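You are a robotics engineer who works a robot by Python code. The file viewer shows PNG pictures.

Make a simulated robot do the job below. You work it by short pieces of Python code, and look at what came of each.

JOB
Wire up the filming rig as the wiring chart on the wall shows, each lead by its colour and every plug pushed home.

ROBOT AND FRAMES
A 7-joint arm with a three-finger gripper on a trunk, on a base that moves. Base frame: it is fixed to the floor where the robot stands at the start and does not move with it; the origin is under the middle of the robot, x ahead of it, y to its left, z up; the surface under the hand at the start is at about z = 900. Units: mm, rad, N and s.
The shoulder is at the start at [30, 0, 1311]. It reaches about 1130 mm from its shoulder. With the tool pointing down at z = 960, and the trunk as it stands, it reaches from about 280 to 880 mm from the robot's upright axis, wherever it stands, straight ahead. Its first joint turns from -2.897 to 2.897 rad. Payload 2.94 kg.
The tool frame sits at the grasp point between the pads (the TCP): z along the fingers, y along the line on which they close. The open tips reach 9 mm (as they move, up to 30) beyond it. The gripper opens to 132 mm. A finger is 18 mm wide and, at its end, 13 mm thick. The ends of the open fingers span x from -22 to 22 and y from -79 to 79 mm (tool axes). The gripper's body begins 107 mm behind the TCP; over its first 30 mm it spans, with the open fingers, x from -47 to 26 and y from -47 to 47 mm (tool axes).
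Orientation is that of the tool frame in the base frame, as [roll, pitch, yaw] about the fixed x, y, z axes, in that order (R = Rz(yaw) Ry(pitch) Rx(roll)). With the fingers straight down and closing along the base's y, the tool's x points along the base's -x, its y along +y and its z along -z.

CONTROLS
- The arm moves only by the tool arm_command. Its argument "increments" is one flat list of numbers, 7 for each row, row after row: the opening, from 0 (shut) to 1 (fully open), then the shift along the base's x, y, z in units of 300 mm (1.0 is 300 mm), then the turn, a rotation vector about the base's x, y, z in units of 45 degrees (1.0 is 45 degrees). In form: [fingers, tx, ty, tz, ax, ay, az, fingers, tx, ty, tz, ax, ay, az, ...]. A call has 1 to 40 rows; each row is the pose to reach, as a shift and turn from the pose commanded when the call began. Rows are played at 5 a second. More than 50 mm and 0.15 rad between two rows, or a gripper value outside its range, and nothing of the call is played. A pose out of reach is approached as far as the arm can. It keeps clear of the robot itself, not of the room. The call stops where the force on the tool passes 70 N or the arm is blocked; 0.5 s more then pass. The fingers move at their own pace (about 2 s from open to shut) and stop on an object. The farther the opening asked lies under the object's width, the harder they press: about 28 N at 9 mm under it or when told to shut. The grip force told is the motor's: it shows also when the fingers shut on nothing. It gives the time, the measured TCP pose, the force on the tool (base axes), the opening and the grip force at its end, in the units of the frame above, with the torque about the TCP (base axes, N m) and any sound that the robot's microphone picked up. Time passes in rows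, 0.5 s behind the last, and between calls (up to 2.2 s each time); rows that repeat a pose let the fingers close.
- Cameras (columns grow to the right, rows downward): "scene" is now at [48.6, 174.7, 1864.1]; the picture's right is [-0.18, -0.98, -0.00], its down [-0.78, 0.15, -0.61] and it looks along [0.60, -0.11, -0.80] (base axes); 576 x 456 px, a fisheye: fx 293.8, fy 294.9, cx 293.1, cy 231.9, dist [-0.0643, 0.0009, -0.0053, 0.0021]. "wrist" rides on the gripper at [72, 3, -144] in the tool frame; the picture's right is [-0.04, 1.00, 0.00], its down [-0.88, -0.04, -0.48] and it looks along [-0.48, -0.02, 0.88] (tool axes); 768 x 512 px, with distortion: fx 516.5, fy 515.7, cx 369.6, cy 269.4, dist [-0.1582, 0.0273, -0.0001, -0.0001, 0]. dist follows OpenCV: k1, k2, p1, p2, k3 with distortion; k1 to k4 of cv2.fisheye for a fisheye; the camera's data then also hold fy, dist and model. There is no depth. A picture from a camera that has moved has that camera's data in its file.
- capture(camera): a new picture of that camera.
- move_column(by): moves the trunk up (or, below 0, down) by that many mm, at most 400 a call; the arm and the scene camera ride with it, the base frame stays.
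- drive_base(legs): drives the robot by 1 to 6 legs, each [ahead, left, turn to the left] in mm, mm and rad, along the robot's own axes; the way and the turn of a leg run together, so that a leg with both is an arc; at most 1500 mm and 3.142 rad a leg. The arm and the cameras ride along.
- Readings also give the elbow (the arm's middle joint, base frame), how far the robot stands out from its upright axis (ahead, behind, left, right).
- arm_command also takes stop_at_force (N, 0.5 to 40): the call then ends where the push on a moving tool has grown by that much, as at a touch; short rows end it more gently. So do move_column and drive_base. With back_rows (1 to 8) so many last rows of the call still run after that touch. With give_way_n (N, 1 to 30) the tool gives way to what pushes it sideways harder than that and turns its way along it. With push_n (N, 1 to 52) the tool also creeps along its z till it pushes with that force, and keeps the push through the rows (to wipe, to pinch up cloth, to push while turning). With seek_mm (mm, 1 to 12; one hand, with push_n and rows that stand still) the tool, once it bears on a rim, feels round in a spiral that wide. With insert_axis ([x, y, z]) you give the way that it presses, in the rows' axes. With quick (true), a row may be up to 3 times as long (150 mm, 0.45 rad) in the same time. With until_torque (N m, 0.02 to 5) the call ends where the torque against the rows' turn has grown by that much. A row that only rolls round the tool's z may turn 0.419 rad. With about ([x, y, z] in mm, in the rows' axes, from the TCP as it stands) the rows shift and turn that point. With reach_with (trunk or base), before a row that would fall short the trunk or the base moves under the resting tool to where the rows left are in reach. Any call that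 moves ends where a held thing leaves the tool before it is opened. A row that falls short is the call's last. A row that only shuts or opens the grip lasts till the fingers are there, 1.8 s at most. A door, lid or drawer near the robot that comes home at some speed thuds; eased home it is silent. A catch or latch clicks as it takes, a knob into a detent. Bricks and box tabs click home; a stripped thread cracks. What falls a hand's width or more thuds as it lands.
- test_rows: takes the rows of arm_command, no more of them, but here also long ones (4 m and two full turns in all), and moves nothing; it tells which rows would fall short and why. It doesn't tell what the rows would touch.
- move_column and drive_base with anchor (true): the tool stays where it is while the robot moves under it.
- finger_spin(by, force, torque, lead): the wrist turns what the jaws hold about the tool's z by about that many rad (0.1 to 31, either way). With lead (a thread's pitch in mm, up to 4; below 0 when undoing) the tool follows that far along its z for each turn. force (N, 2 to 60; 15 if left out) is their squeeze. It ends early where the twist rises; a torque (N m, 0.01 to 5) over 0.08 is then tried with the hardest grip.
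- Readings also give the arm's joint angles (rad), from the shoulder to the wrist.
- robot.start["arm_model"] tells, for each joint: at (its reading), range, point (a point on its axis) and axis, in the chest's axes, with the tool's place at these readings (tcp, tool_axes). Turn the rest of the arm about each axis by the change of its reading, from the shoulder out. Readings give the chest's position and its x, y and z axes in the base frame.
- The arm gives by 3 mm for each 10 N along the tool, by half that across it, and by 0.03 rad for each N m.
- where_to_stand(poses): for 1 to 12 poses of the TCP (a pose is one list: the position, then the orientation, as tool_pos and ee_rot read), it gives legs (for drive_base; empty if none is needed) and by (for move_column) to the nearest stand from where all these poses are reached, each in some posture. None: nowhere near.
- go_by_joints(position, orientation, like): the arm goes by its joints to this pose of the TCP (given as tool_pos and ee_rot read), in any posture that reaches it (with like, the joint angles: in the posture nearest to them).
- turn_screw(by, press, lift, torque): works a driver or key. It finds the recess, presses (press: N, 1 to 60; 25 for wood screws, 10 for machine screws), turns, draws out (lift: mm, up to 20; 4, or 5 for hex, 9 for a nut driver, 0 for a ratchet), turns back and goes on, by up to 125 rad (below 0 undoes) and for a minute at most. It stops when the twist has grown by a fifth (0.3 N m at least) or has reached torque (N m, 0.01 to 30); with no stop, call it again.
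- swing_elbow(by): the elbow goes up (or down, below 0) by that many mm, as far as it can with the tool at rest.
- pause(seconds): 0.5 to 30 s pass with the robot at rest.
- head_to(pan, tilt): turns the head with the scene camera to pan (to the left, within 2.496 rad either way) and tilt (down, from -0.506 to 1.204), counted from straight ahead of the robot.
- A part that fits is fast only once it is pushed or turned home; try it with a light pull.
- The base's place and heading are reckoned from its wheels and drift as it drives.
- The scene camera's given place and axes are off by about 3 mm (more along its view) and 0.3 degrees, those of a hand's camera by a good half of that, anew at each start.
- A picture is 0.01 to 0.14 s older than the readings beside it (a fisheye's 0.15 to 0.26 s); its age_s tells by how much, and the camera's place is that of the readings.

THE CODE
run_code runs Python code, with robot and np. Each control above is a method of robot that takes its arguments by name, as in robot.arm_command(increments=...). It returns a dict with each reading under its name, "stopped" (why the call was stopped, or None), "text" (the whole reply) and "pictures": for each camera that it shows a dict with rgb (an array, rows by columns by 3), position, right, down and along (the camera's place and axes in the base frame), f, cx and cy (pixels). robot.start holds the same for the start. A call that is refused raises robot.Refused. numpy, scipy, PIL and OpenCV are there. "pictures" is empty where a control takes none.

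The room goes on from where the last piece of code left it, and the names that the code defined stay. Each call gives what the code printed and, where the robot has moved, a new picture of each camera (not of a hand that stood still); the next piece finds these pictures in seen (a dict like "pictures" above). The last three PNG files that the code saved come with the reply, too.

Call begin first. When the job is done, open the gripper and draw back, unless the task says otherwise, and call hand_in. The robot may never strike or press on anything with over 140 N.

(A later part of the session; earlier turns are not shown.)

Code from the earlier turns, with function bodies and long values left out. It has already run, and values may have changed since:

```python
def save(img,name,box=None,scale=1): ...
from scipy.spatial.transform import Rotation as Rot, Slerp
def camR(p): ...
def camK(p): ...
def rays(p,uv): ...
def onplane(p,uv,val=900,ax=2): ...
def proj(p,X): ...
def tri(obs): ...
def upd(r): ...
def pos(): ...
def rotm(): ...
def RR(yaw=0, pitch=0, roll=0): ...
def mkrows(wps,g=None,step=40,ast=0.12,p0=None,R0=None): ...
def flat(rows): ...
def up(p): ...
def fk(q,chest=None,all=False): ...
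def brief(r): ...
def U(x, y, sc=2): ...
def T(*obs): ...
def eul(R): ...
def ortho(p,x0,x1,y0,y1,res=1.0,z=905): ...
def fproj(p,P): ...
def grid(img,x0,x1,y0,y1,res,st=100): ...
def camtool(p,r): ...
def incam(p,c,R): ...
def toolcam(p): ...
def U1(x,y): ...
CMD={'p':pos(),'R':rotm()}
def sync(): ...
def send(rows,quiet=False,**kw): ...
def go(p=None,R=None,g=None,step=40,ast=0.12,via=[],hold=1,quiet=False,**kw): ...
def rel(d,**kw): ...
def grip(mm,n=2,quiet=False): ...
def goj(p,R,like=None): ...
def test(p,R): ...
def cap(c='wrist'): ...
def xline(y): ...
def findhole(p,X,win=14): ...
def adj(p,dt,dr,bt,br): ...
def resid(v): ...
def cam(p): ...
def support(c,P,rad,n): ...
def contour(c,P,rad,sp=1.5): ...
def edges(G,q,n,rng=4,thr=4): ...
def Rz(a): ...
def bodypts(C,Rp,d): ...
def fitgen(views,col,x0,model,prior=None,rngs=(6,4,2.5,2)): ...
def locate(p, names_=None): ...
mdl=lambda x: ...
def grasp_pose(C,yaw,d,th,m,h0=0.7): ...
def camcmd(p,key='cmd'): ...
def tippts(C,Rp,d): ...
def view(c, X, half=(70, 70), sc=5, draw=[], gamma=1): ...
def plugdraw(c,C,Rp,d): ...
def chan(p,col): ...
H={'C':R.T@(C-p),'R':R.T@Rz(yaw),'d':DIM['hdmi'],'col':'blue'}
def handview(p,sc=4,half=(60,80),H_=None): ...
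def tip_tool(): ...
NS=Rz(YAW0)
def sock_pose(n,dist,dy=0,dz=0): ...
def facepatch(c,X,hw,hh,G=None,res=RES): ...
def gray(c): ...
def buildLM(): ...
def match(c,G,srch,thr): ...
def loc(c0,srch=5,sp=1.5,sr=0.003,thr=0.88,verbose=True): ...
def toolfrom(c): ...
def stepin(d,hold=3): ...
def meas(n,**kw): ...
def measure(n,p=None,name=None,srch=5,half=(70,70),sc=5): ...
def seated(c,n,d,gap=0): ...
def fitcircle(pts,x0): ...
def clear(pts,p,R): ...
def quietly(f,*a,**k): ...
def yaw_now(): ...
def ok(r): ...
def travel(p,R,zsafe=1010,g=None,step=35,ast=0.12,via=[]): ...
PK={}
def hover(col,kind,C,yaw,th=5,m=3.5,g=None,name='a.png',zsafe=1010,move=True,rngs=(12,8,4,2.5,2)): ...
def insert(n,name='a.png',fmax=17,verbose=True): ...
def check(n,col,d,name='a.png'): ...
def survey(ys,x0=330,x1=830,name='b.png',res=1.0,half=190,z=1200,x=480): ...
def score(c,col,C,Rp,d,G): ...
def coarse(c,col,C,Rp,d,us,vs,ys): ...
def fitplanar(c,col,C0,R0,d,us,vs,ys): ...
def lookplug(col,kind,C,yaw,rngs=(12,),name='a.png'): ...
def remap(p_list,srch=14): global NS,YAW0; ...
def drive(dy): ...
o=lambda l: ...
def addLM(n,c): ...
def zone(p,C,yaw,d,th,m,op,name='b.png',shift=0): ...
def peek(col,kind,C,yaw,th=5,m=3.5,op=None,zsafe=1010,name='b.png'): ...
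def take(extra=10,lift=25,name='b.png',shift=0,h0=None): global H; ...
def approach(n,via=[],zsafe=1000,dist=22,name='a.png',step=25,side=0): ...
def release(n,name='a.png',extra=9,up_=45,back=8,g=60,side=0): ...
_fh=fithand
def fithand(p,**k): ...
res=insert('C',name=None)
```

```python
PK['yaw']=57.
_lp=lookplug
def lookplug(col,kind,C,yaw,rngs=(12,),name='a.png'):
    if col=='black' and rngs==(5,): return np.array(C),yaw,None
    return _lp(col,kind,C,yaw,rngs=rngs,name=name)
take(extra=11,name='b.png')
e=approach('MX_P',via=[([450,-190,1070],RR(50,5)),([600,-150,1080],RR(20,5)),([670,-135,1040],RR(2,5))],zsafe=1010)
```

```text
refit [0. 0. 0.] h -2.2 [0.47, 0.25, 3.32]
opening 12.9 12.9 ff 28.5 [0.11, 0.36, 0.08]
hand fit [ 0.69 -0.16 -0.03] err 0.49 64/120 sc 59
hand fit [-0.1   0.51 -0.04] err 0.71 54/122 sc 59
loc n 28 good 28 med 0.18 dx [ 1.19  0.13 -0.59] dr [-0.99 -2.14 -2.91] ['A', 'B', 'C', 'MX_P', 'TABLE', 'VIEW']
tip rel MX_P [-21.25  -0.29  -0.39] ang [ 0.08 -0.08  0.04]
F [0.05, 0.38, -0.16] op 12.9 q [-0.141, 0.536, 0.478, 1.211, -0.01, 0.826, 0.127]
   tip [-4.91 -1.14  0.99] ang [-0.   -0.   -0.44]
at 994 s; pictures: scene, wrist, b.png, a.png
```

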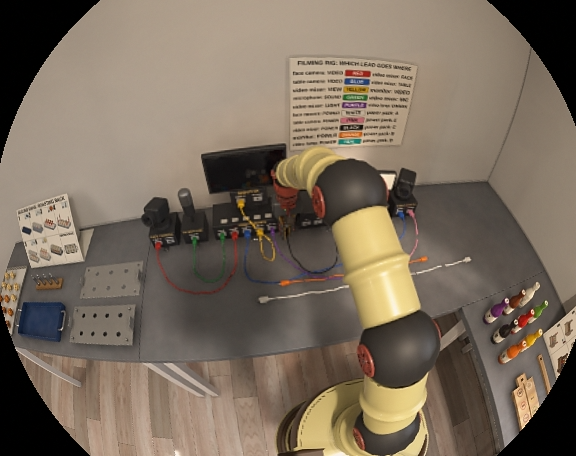

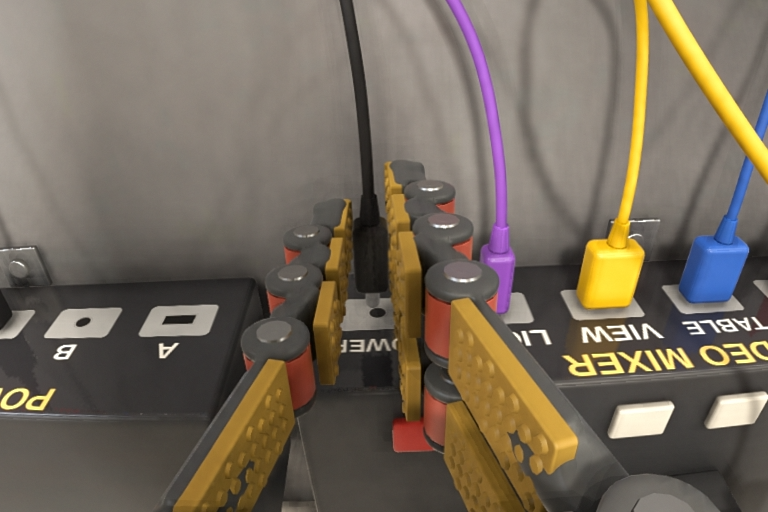

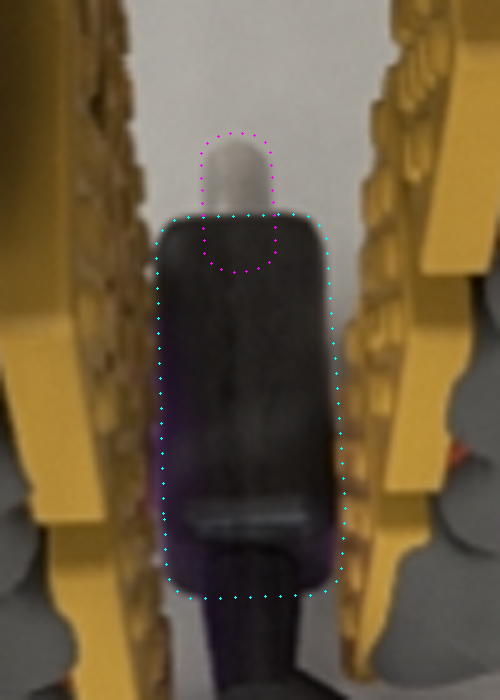

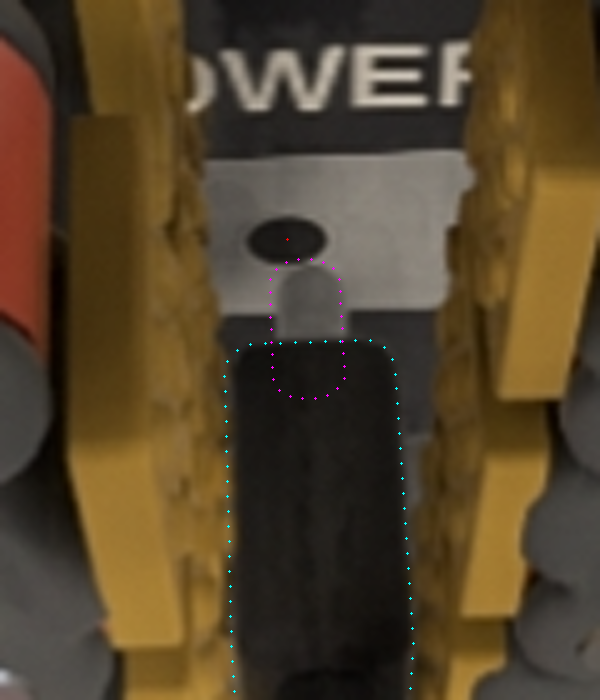

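```python
H['C']=H['C']+[0,-0.5,0]
AIM=np.array([0,0.1,-0.9])
res=insert('MX_P',name=None)
if res=='home': release('MX_P',g=45);ok(rel([0,-20,70],quiet=True));survey([-170,-560],half=200)
```

```text
x-2.8 y0.6 z-1.0 F0,-0,-0 | x-1.7 y0.6 z-0.8 F0,-0,-0 | x-0.9 y-0.4 z-0.8 F0,-0,-0 | x0.2 y-0.4 z-0.9 F-0,0,0 | x1.4 y0.1 z-1.3 F-1,0,-1 | x2.0 y0.1 z-1.4 F-3,0,1 | x3.0 y0.1 z-1.4 F-4,-1,1 | x3.3 y0.1 z-1.3 F-6,0,1 | x4.2 y0.1 z-1.3 F-7,1,1 | x4.9 y0.1 z-1.4 F-9,-0,1 | x5.5 y0.1 z-1.3 F-11,-1,2 | x8.0 y0.1 z-1.4 F-10,-1,0 | x8.7 y0.0 z-1.4 F-9,1,-0 snap | x9.8 y0.0 z-1.4 F-10,2,1 | x9.8 y0.0 z-1.4 F-14,0,1
MX_P home ['snap'] e [ 9.84  0.03 -1.42]
F [-0.11, -0.48, -0.4]
MX_P black gap [0.52] [np.float64(0.5743949546128988), 42, 82] lm 29
at 1023 s; pictures: scene, wrist, a.png, b.png
```

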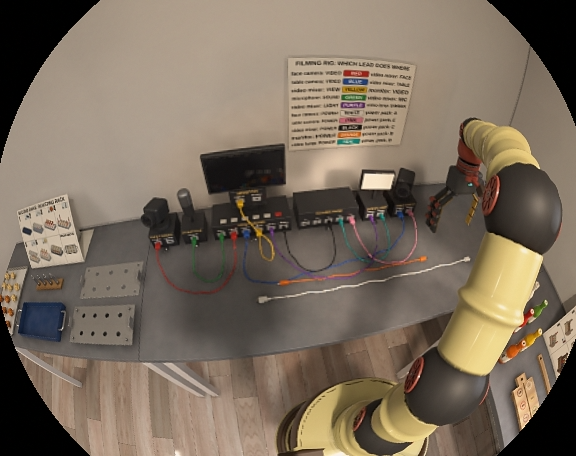

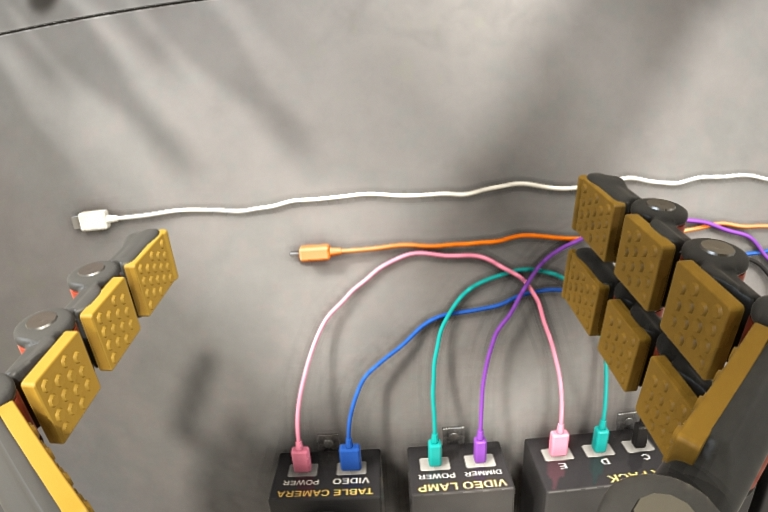

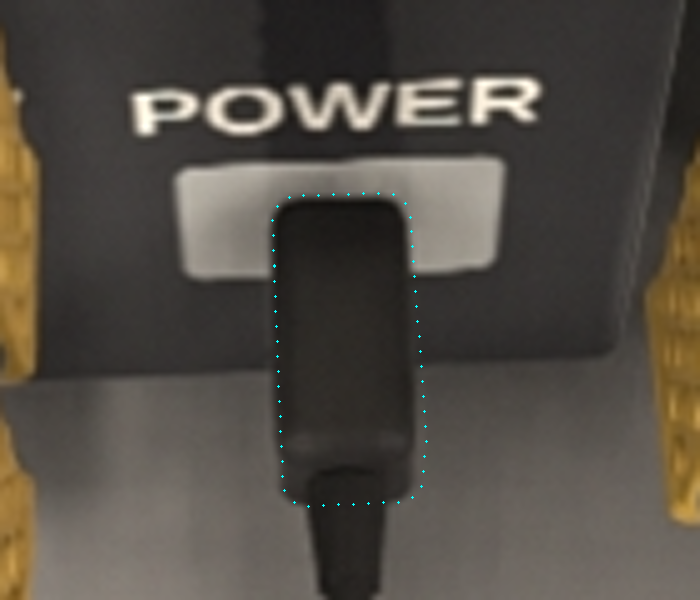

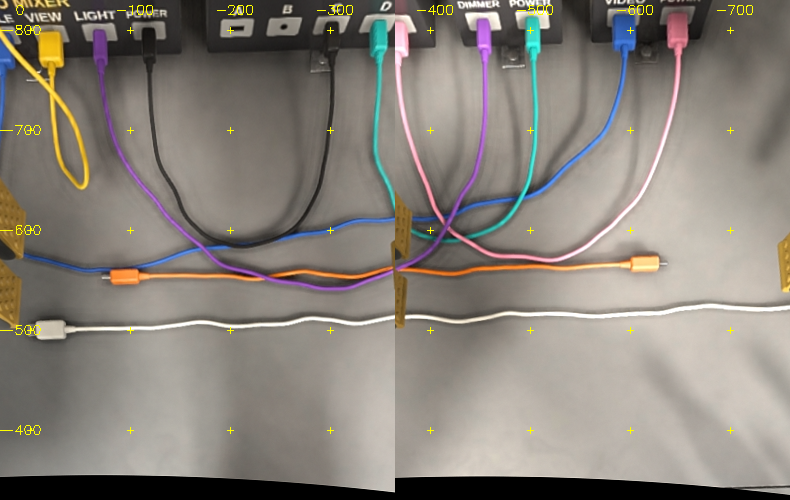

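```python
AIM=np.array([0,0.1,-0.5])
hover('white','usb',[524,-825],-88,5,3.5,name=None,zsafe=1040)
take(extra=9,name='b.png')
e=approach('A',via=[([540,-780,1080],RR(-70,5)),([580,-500,1120],RR(-10,5)),([640,-250,1090],RR(15,5)),([675,-205,1040],RR(5,5))],zsafe=1010)
```

```text
plug [ 527.07 -821.64  906.7 ] -88.4 err 0.26 113/127 sc 64
q [0.857, 0.716, 0.391, 1.009, -0.066, 0.955, 0.717]
refit [-1.25 -0.1   0.  ] h -2.2 [-0.68, -0.19, 2.52]
opening 18.0 18.0 ff 27.8 [0.08, 0.23, 0.07]
hand fit [ 0.54 -0.05  1.8 ] err 0.38 80/132 sc 45
hand fit [-0.11  0.06 -3.45] err 0.29 98/132 sc 38
loc n 24 good 24 med 0.10 dx [-0.77 -1.73  0.62] dr [ 0.79 -0.82 -0.16] ['A', 'C', 'D', 'E', 'LIGHT', 'MX_P']
tip rel A [-22.81  -2.9    0.6 ] ang [-0.18  0.15 -3.46]
F [0.03, 0.29, -0.47] op 18.0 q [-0.019, 0.525, 0.482, 1.225, 0.014, 0.817, -0.042]
   tip [-4.34  0.02  0.07] ang [ 0.41 -0.13 -0.09]
at 1057 s; pictures: scene, wrist, b.png, a.png
```

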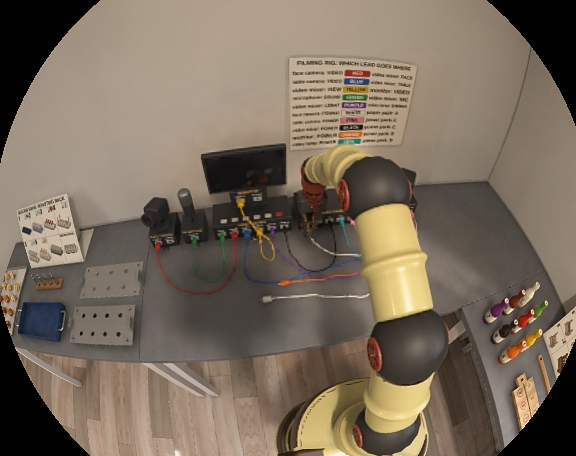

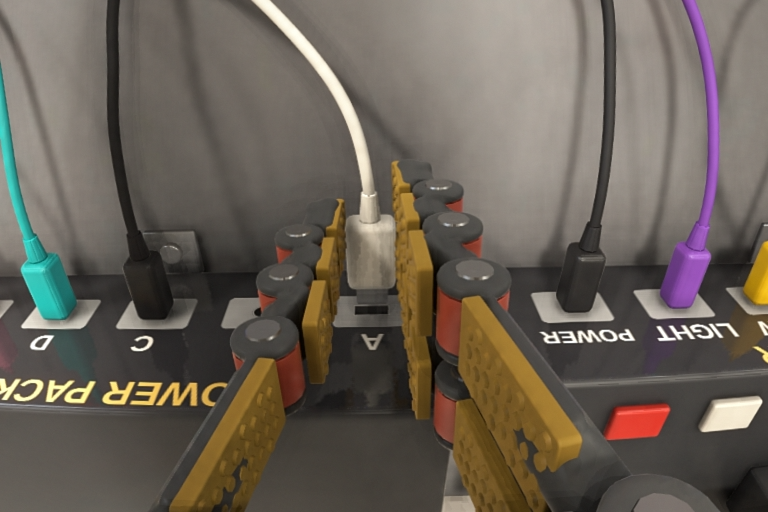

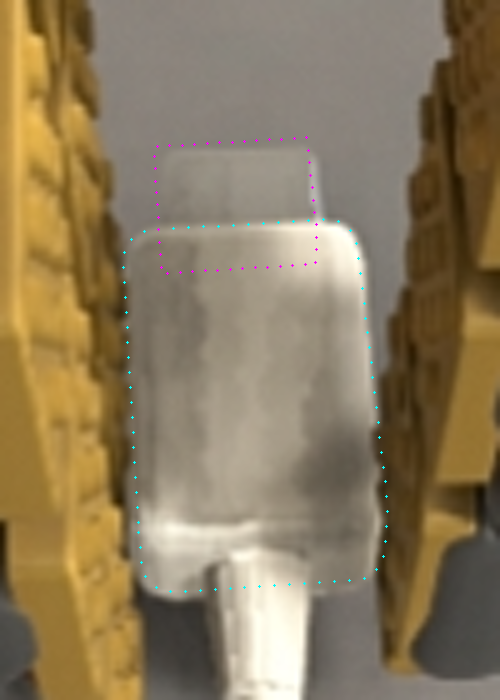

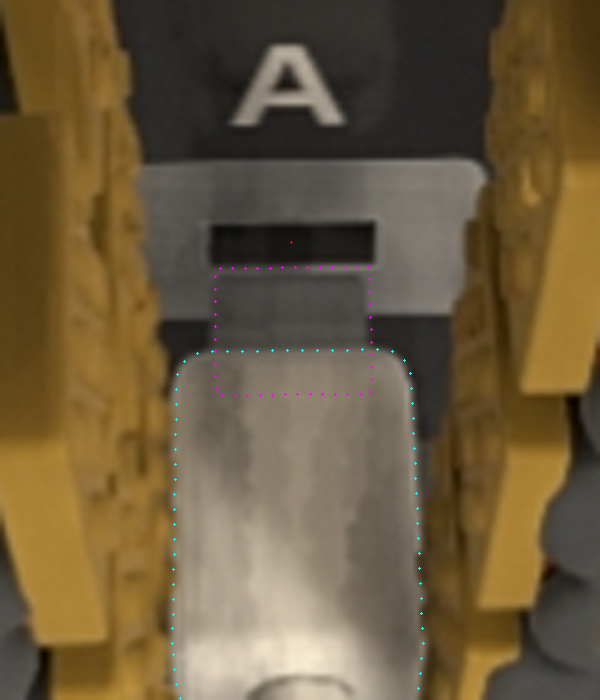

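```python
def realign(n):
    e,ang,c,_=quietly(measure,n);dR=Rot.from_rotvec(-np.radians(NS@ang)).as_matrix()
    tp=CMD['p']+CMD['R']@tip_tool()+NS@np.array([-4.5-e[0],-e[1],-e[2]]);Rn=dR@CMD['R']
    ok(go(tp-Rn@tip_tool(),Rn,step=5,hold=3,quiet=True))
H['R']=H['R']@Rz(1.0);realign('A')
res=insert('A',name=None)
if res=='home': release('A',g=45);ok(rel([0,0,70],quiet=True));survey([-30,-400],half=200)
```

```text
x-2.6 y-0.7 z0.1 F-0,-0,-0 | x-1.4 y0.2 z-0.7 F-0,0,-0 | x0.3 y0.1 z-0.8 F0,0,-1 | x1.0 y0.1 z-0.9 F-1,-0,-1 | x2.0 y0.6 z-0.9 F-3,-0,-1 | x2.8 y0.5 z-0.9 F-4,0,0 | x3.2 y0.5 z-0.9 F-6,-1,3 | x4.0 y0.3 z-0.9 F-7,-2,2 | x4.4 y0.3 z-0.9 F-8,-0,2 | x4.8 y0.3 z-0.9 F-10,-1,1 | x5.7 y0.2 z-0.9 F-12,-0,2 | x8.5 y0.2 z-0.9 F-8,-1,-1 snap | x9.2 y0.2 z-1.0 F-9,-1,-1 | x9.5 y0.2 z-1.0 F-10,1,0 | x9.6 y0.2 z-1.0 F-14,-0,1
A home ['snap'] e [ 9.55  0.23 -0.99]
F [-0.07, 0.45, 0.22]
A white gap [1.14] [np.float64(0.4263930688750293), 65, 111] lm 25
at 1086 s; pictures: scene, wrist, a.png, b.png
```

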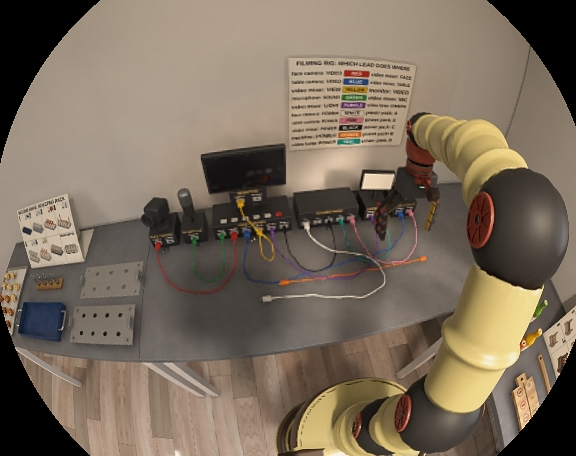

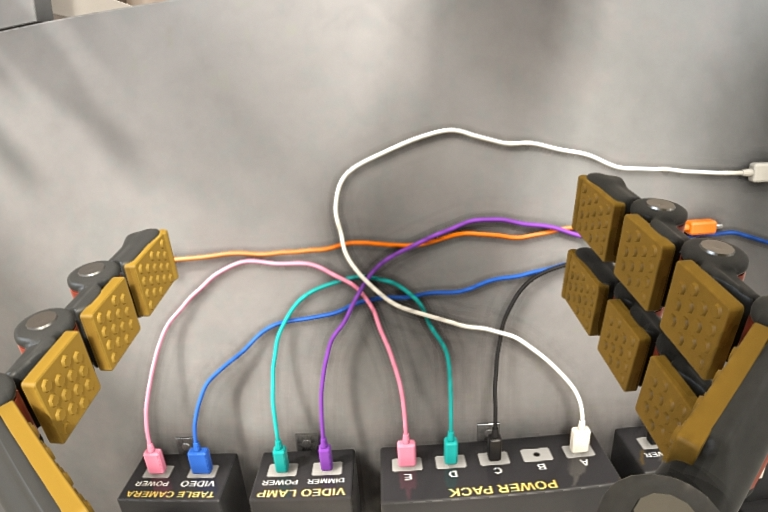

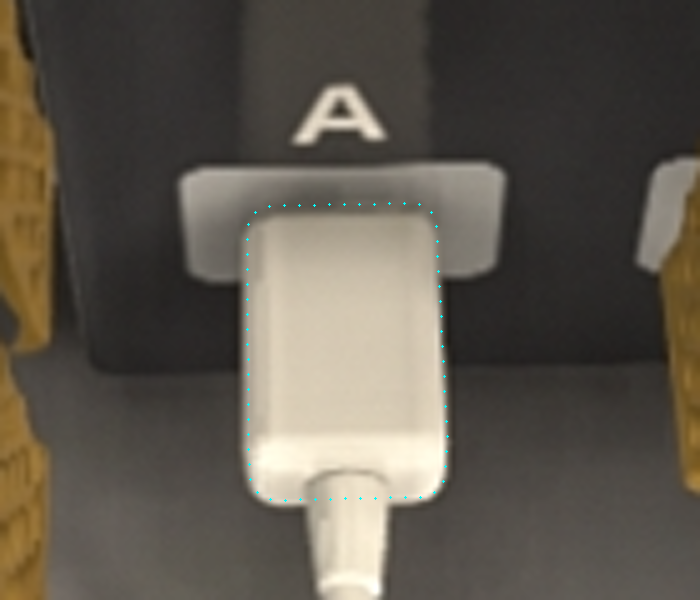

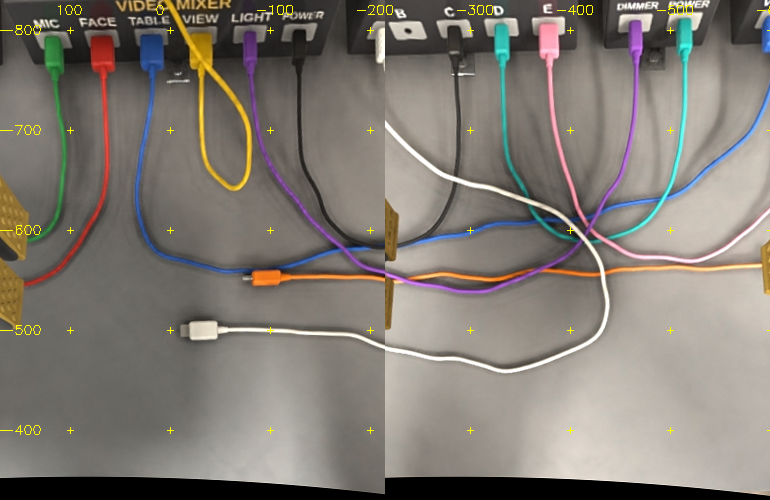

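```python
r=go([500,-200,1200],RR(0,0),quiet=True)
r=drive(200)
r=goj([600,-200,1110],RR(0,15),like=r['joint angles'])
pa=cap()
r=go([620,50,1110],RR(0,15),hold=3,quiet=True);pb=cap()
r=go([640,270,1070],RR(0,15),hold=3);pc=cap()
tf=remap([pa,pb,pc])
hover('white','usb',tf([500,-33,906]),90,11.5,4.5,name='a.png',zsafe=1100)
```

```text
t 1091.0 p [500.2, -4.8, 1197.8] r [3.141, -0.001, 3.139] F [0.8, -0.3, 0.1] T [-0.01, 0.0, 0.0] op 131.8 ff 0.0 q [-0.04 -0.13  0.42  1.7   0.    1.15  0.05]  
[1.0, -30.4, -0.0] [549.0, 270.0, 276.0, 270.0]
t 1093.5 p [600.4, -200.3, 1109.7] r [-3.139, 0.259, 3.142] F [-0.1, 0.0, 0.4] T [0.03, 0.0, -0.03] op 131.8 ff 0.1 q [ 0.33  0.02  0.51  1.61  0.12  0.75 -0.4 ]  
t 1098.9 p [640.1, 271.9, 1070.3] r [-3.137, 0.258, 3.142] F [0.4, -0.9, 0.0] T [-0.03, 0.01, 0.01] op 131.8 ff 0.0 q [-0.5   0.26  0.48  1.39 -0.18  0.78  0.62]  {'mean force': [0.29, 0.27, 0.17]}
loc n 32 good 32 med 0.18 dx [0.08 2.91 1.66] dr [-1.7  -0.56 -6.92] ['A', 'B', 'C', 'D', 'LIGHT', 'MON_P', 'MX_P']
loc n 32 good 32 med 0.18 dx [0.01 0.08 0.02] dr [-0.11  0.05 -0.15] ['A', 'B', 'C', 'D', 'LIGHT', 'MON_P', 'MX_P']
loc n 43 good 43 med 0.10 dx [ 2.07  0.52 -1.16] dr [ 0.96 -0.48 -2.62] ['FACE', 'LIGHT', 'MIC', 'MON_P', 'MON_V', 'SOUND', 'TABLE', 'VIEW']
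loc n 43 good 43 med 0.10 dx [-0.    0.01 -0.  ] dr [-0.01 -0.   -0.02] ['FACE', 'LIGHT', 'MIC', 'MON_P', 'MON_V', 'SOUND', 'TABLE', 'VIEW']
loc n 27 good 27 med 0.07 dx [ 2.1  -0.13  0.01] dr [ 0.76 -1.33 -3.53] ['FC_P', 'FC_V', 'SOUND', 'TABLE']
loc n 28 good 28 med 0.06 dx [-0.   -0.   -0.01] dr [ 0.01 -0.02  0.  ] ['FACE', 'FC_P', 'FC_V', 'SOUND', 'TABLE']
map shift [-1.5   0.02 -0.28  0.29] rms 0.8113343365166005
plug [498.48 -33.01 906.7 ] 91.5 err 0.26 108/121 sc 66
q [0.168, 0.031, 0.717, 1.745, 0.311, 0.705, -1.977]
at 1106 s; pictures: scene, wrist, a.png
```

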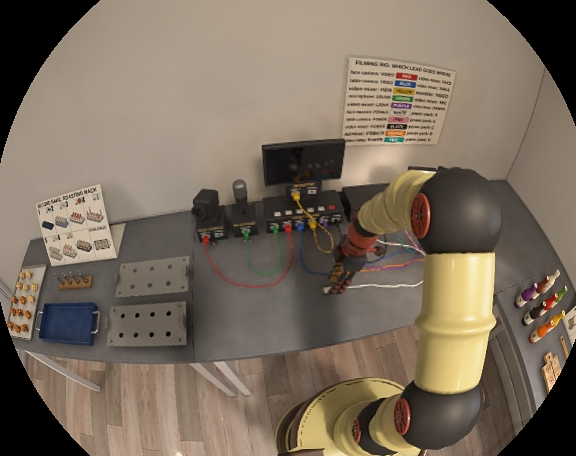

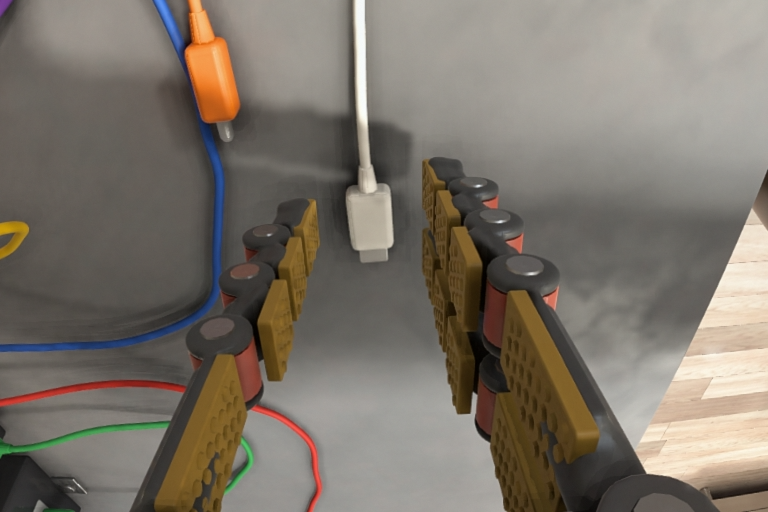

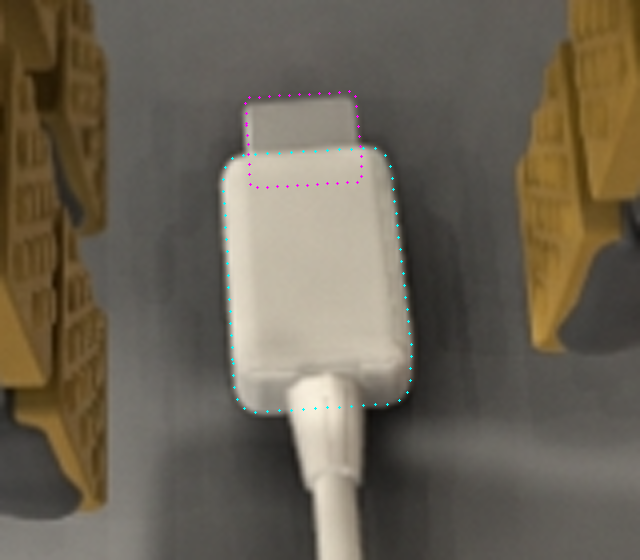

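```python
def fithand(p,**k):
    th=np.degrees(np.arctan2(H['R'][2,0],-H['R'][0,0]));R0=RR(0,th).T@Rz(-0.2);c=toolcam(p);C0=H['C'];d=H['d']
    b=coarse(c,H['col'],C0,R0,d,np.arange(-5,5.1,.75),[-.75,0,.75],[0])
    m=lambda x:(C0+R0@np.array([x[0],x[1],0]),R0,d)
    x,e,ng,nt=fitgen([c],H['col'],np.array(b[1:3],float),m,rngs=(3,2.5,2))
    print('hand fit',x,round(e,2),ng,nt,'th',round(th,1));return m(x)[0],R0
take(extra=9,name=None)
e=approach('FC_P',via=[([510,30,1070],RR(88,11.5)),([560,220,1070],RR(70,11.5)),([640,305,1030],RR(25,11.5))],zsafe=1000)
```

```text
refit [ 1.14 -0.59  0.  ] h -1.6 [-0.11, -0.99, 1.27]
opening 18.0 18.0 ff 28.3 [0.02, 0.0, 0.15]
hand fit [1.18 0.04] 0.34 103 132 th 11.5
hand fit [-0.01 -0.03] 0.29 105 132 th 11.5
loc n 14 good 14 med 0.09 dx [-1.74  1.14 -0.54] dr [-1.29 -0.48  1.76] ['FC_P', 'SOUND']
tip rel FC_P [-22.5   -0.03  -0.49] ang [ 0.12  0.03 -0.02]
F [0.1, 0.22, 0.04] op 18.0 q [-0.489, 0.609, 0.438, 1.121, -0.12, 0.791, 0.534]
   tip [-5.96 -1.05 -0.08] ang [ 0.09  0.01 -0.03]
at 1130 s; pictures: scene, wrist, a.png
```

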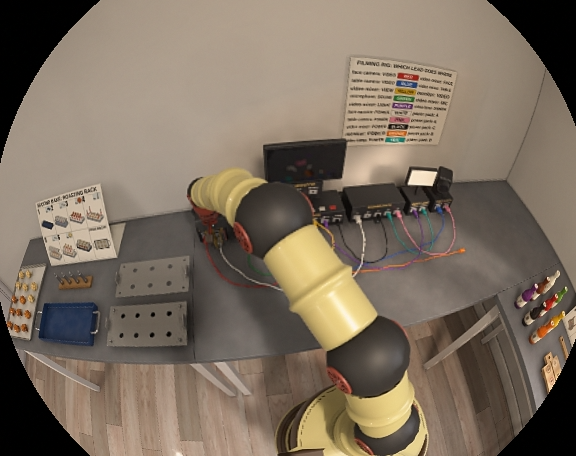

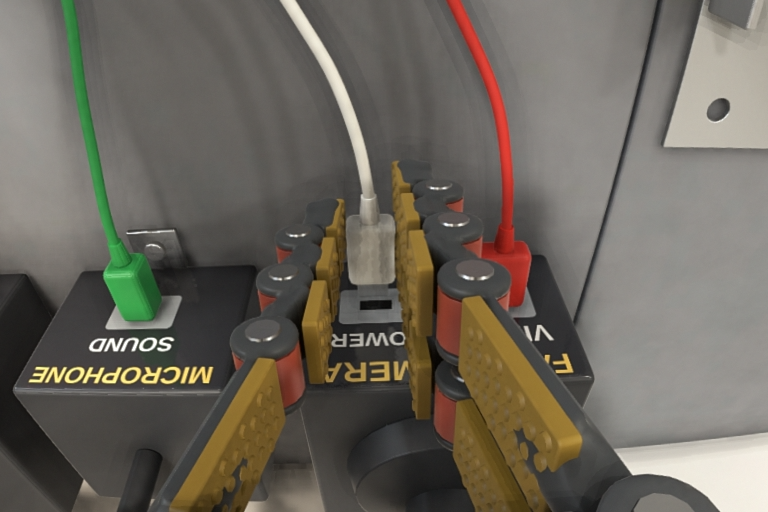

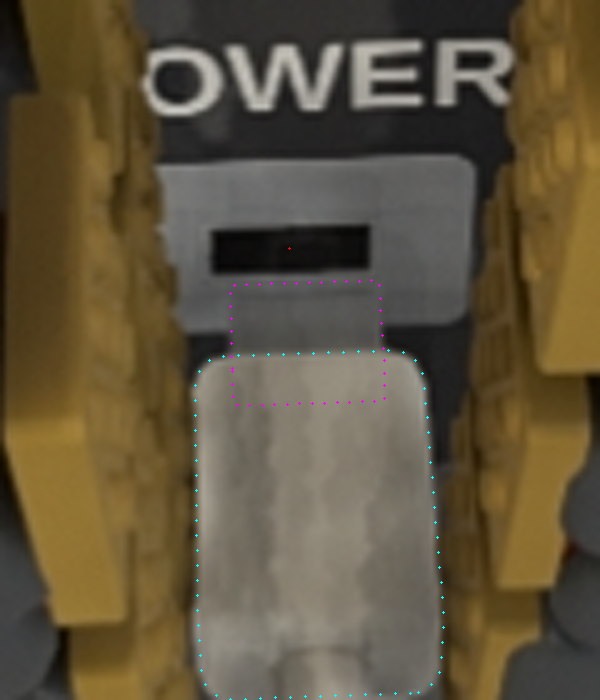

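```python
res=insert('FC_P',name=None)
if res=='home': release('FC_P',back=25,g=45);survey([170,-150,-480],half=200)
```

```text
x-3.5 y0.7 z-0.3 F0,-0,-0 | x-1.9 y-0.0 z-0.7 F0,-0,-0 | x-0.9 y0.0 z-0.9 F0,0,-0 | x-0.8 y0.1 z-0.9 F0,0,-0 | x0.4 y0.4 z-0.6 F-0,1,-0 | x1.2 y0.6 z-0.6 F-2,0,0 | x2.3 y0.5 z-0.6 F-3,0,0 | x3.0 y0.3 z-0.5 F-5,0,-1 | x3.9 y0.1 z-0.5 F-7,-0,0 | x4.6 y0.1 z-0.6 F-8,0,1 | x5.2 y0.1 z-0.6 F-10,-1,2 | x5.4 y0.2 z-0.6 F-11,-1,1 | x8.3 y0.2 z-0.6 F-10,-1,1 snap | x8.9 y0.2 z-0.6 F-10,-1,0 | x9.6 y0.2 z-0.7 F-10,-1,1 | x9.6 y0.2 z-0.7 F-14,-1,2
FC_P home ['snap'] e [ 9.61  0.21 -0.68]
F [-0.41, -0.21, 0.07]
FC_P white gap [0.55] [np.float64(0.39415513732228646), 63, 102] lm 16
at 1161 s; pictures: scene, wrist, a.png, b.png
```

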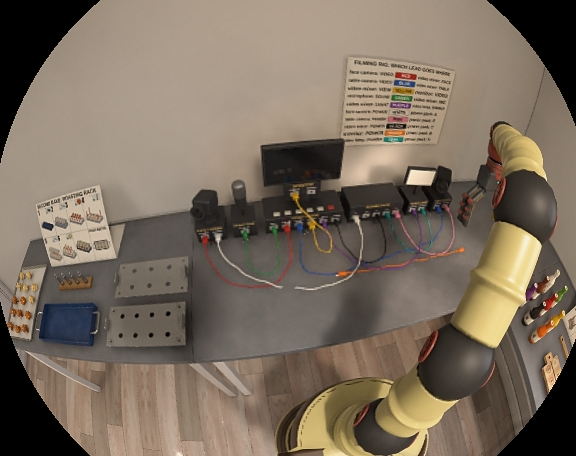

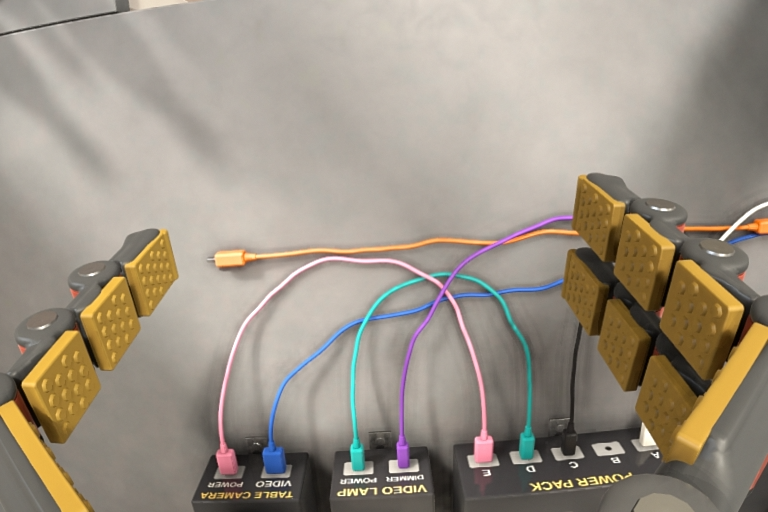

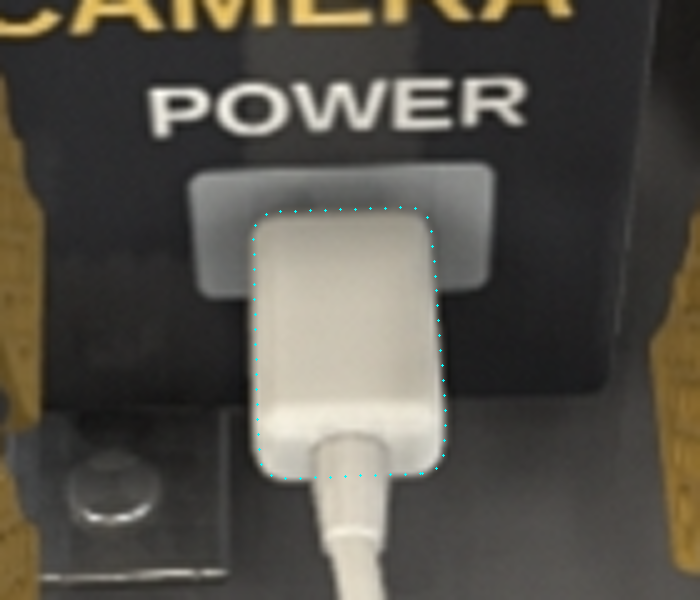

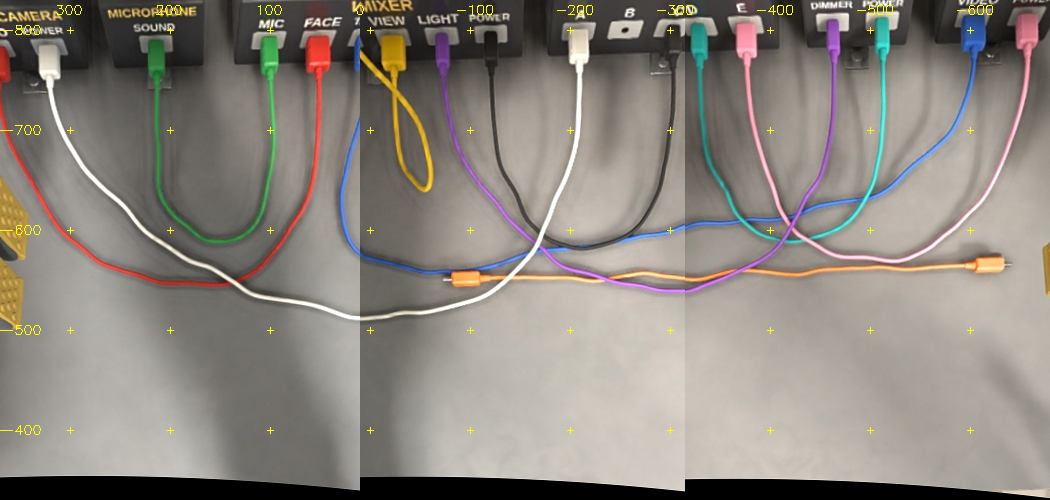

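```python
hover('orange','dc',[565,-620],-88,5,3.5,name=None,zsafe=1040)
take(extra=9,name=None,lift=14)
z=CMD['p'][2]
for x_,y_,yw in ((510,-600,-96),(450,-585,-102),(410,-590,-106),(398,-630,-106),(388,-670,-106),(380,-710,-105)):
    r=ok(go([x_,y_,z],RR(yw,5),step=10,hold=2,quiet=True));print(x_,y_,r['mean force'],r['opening'])
    if np.linalg.norm(r['mean force'])>3: break
p=cap('scene');save(p['rgb'],'a.png',(280,190,500,330),5)
```

```text
plug [ 565.91 -616.04  907.8 ] -89.3 err 0.25 89/113 sc 56
q [0.805, 0.782, 0.347, 0.93, -0.07, 1.014, 0.768]
refit [ 0.84 -0.25  0.  ] h -1.6 [0.24, 0.97, 2.28]
opening 12.8 12.8 ff 27.8 [0.18, 0.22, 0.04]
hand fit [-0.57 -0.14] 0.34 84 120 th 5.0
510 -600 [-0.46, 0.5, -0.1] 12.8
450 -585 [-0.07, 0.13, 0.12] 12.8
410 -590 [-0.73, -0.11, -0.25] 12.8
398 -630 [-0.1, -0.33, -0.15] 12.8
388 -670 [0.33, 0.41, -0.21] 12.8
380 -710 [-0.02, -0.37, -0.2] 12.8
at 1187 s; pictures: scene, wrist, a.png
```

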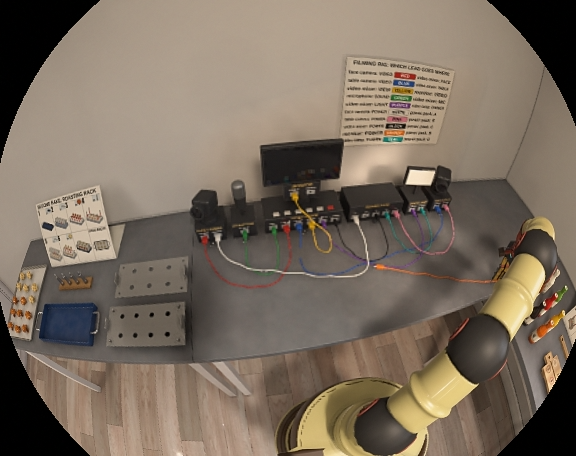

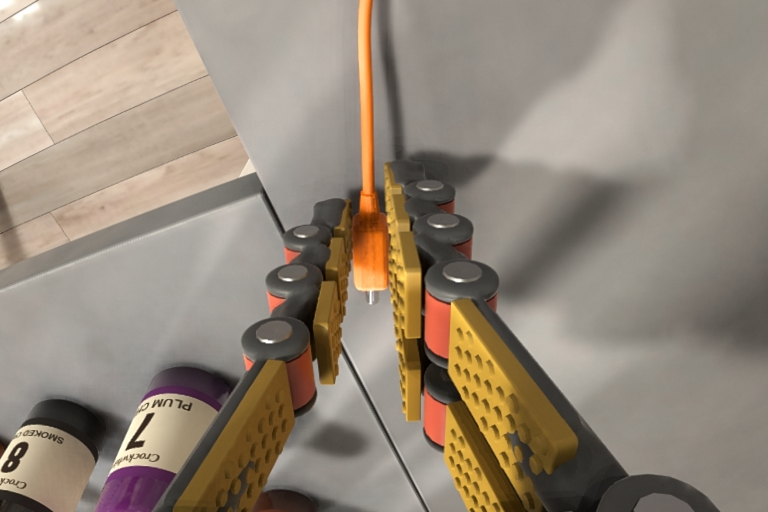

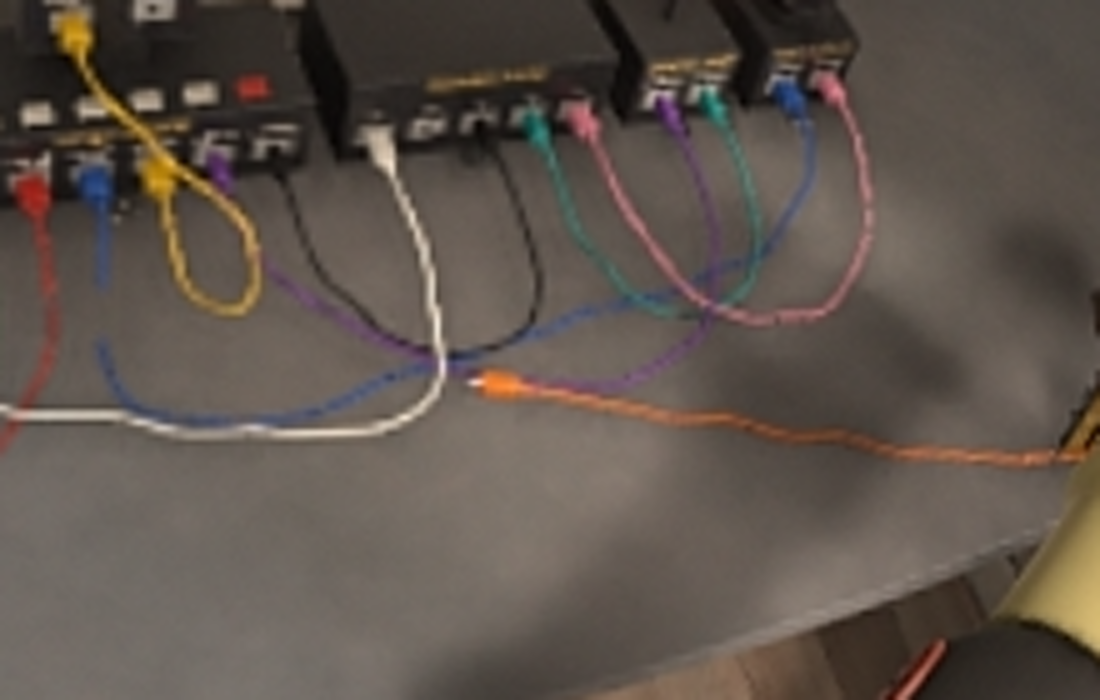

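```python
test([390,-690,1230],RR(-100,5))
r=ok(go([395,-700,1100],RR(-100,5),step=15,quiet=True));r=ok(go([390,-690,1230],RR(-95,5),step=15,hold=3))
p=cap('scene');save(p['rgb'],'b.png',(280,190,500,330),4)
AIM=np.array([0,0.1,-0.8])
e=approach('B',via=[([480,-540,1180],RR(-50,5)),([600,-330,1120],RR(-10,5)),([675,-255,1040],RR(0,5))],zsafe=1010)
```

```text
every row is in reach
t 1191.9 p [390.7, -691.3, 1228.5] r [-3.141, 0.089, 1.48] F [-0.3, -0.4, -0.6] T [0.03, 0.02, -0.02] op 13.3 ff 27.7 q [ 1.06  0.6   0.16  0.87 -0.05  1.43  0.61]  {'mean force': [-0.08, -0.09, 0.18]}
hand fit [ 0.03 -0.09] 0.49 78 123 th 5.0
loc n 19 good 19 med 0.15 dx [-1.2  -0.72 -0.19] dr [ 0.68 -2.16  4.15] ['B', 'C', 'D', 'E', 'LIGHT', 'MX_P']
tip rel B [-22.35  -0.55  -0.02] ang [ 0.28 -0.17  0.05]
F [0.12, 0.04, -0.17] op 13.3 q [0.314, 0.621, 0.424, 1.117, 0.033, 0.894, -0.367]
   tip [-5.66 -0.53  0.33] ang [-0.16 -0.02  0.03]
at 1205 s; pictures: scene, wrist, b.png, a.png
```

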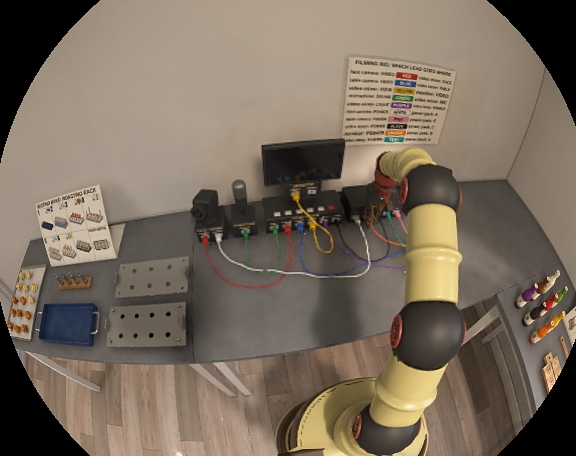

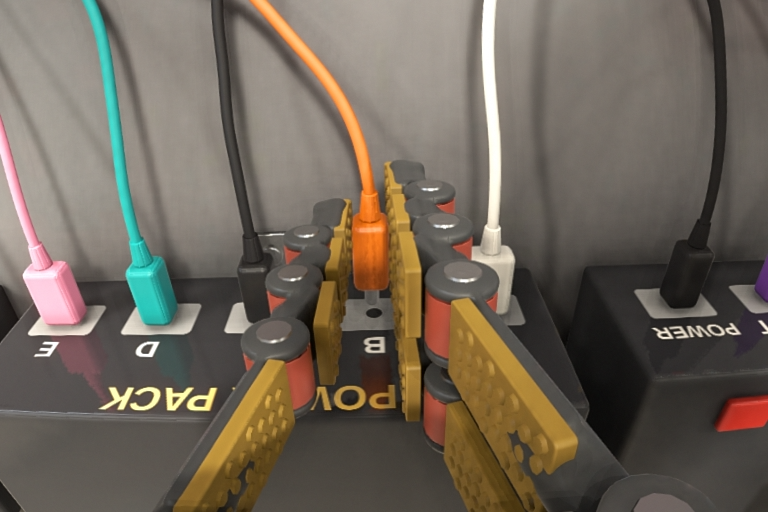

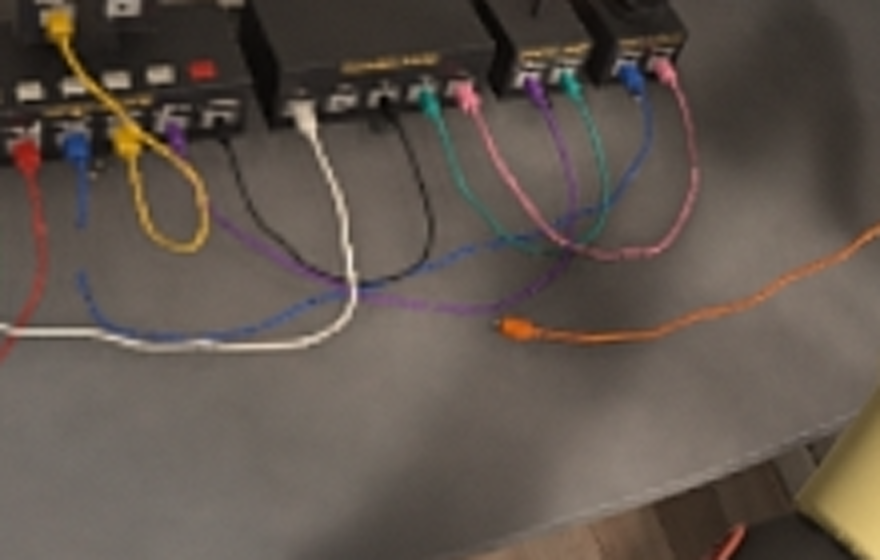

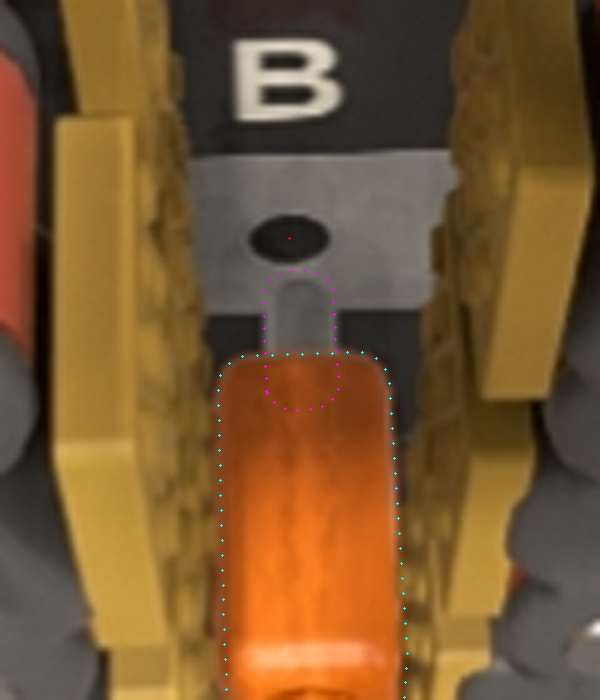

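```python
res=insert('B',name=None)
if res=='home': release('B',g=45);ok(rel([0,0,70],quiet=True));survey([-350],half=220)
```

```text
x-3.6 y0.9 z-0.9 F0,-0,-0 | x-1.2 y0.9 z-0.8 F0,0,0 | x-0.9 y0.2 z-0.9 F0,-0,-0 | x0.4 y0.3 z-0.9 F0,-0,-1 | x1.0 y0.1 z-1.5 F-0,0,-0 | x1.7 y0.1 z-1.4 F-2,-0,-2 | x3.2 y0.1 z-1.5 F-4,0,-0 | x3.7 y0.1 z-1.5 F-6,2,1 | x4.9 y0.1 z-1.5 F-7,1,1 | x5.4 y0.1 z-1.5 F-8,0,-0 | x6.1 y0.1 z-1.5 F-11,1,2 | x9.2 y0.0 z-1.6 F-9,0,-0 snap | x9.8 y-0.0 z-1.6 F-9,1,1 | x10.2 y-0.0 z-1.5 F-10,0,-0 | x10.3 y-0.0 z-1.6 F-13,1,0 | x10.3 y-0.0 z-1.6 F-19,-0,2
B home ['snap'] e [10.27 -0.01 -1.63]
F [-0.33, -0.18, 0.42]
B orange gap [0.36] [np.float64(0.4225401754712835), 58, 101] lm 21
at 1230 s; pictures: scene, wrist, a.png, b.png
```

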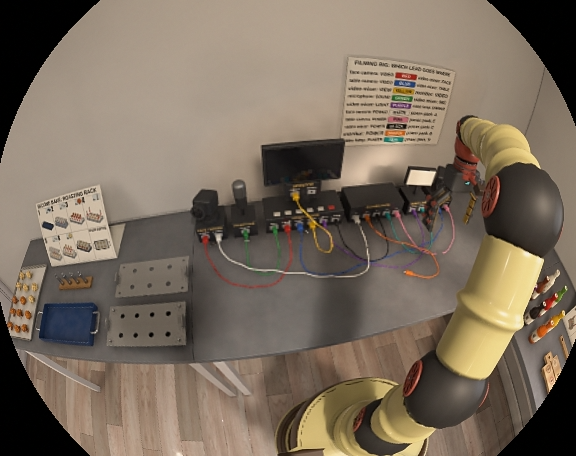

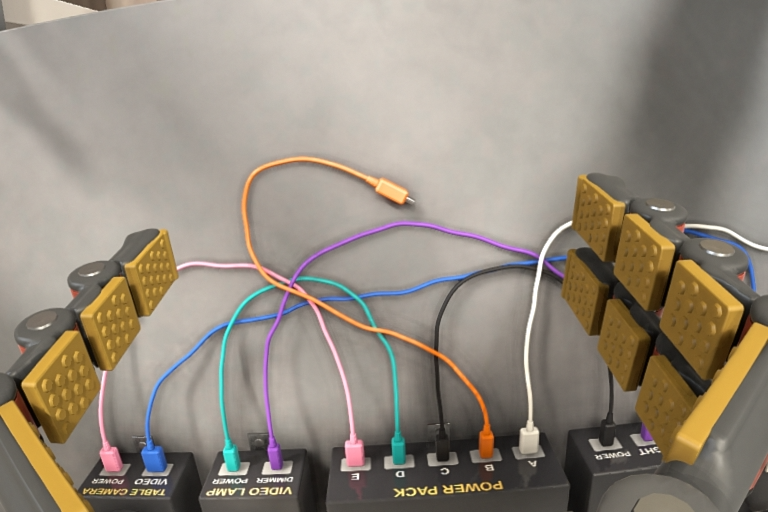

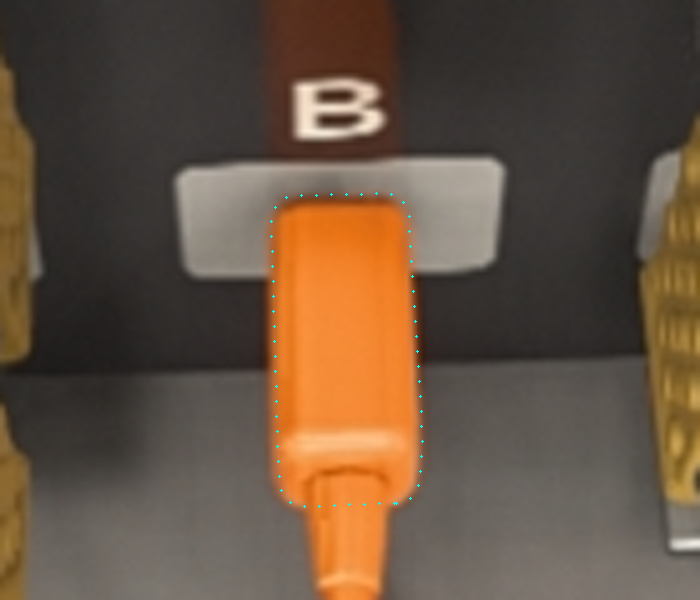

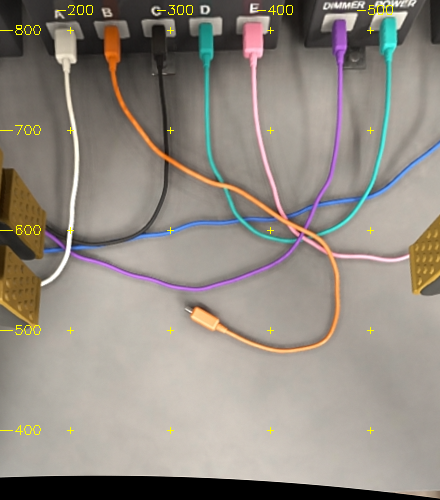

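```python
hover('orange','dc',[511,-335],57,12,4.5,name=None,zsafe=1040)
take(extra=9,name=None)
e=approach('MON_P',via=[([530,-290,1080],RR(55,12)),([620,-150,1120],RR(35,12)),([720,-85,1110],RR(8,12))],zsafe=1000,side=-25)
```

```text
plug [ 511.47 -336.39  907.8 ] 61.2 err 0.23 101/111 sc 71
q [0.698, 0.264, 0.6, 1.529, 0.297, 0.791, -1.904]
refit [-0.37  1.44  0.  ] h -1.6 [-0.2, -0.04, 1.59]
opening 12.9 12.9 ff 27.5 [-0.19, 0.14, -0.33]
hand fit [1.67 0.1 ] 0.72 50 118 th 12.0
hand fit [-0.21 -0.2 ] 0.3 80 118 th 12.0
loc n 39 good 37 med 0.17 dx [-1.23  1.58 -0.88] dr [ 0.33 -0.59 -0.32] ['A', 'B', 'FACE', 'LIGHT', 'MIC', 'MON_P', 'MON_V', 'MX_P', 'TABLE', 'VIEW']
tip rel MON_P [-22.9    0.17   1.42] ang [ 0.15  0.   -0.09]
F [0.17, -0.34, -0.07] op 12.9 q [0.017, 0.466, 0.382, 1.203, 0.017, 0.878, -0.059]
   tip [-4.69  0.18 -1.44] ang [ 0.18  0.03 -0.05]
at 1259 s; pictures: scene, wrist, a.png
```

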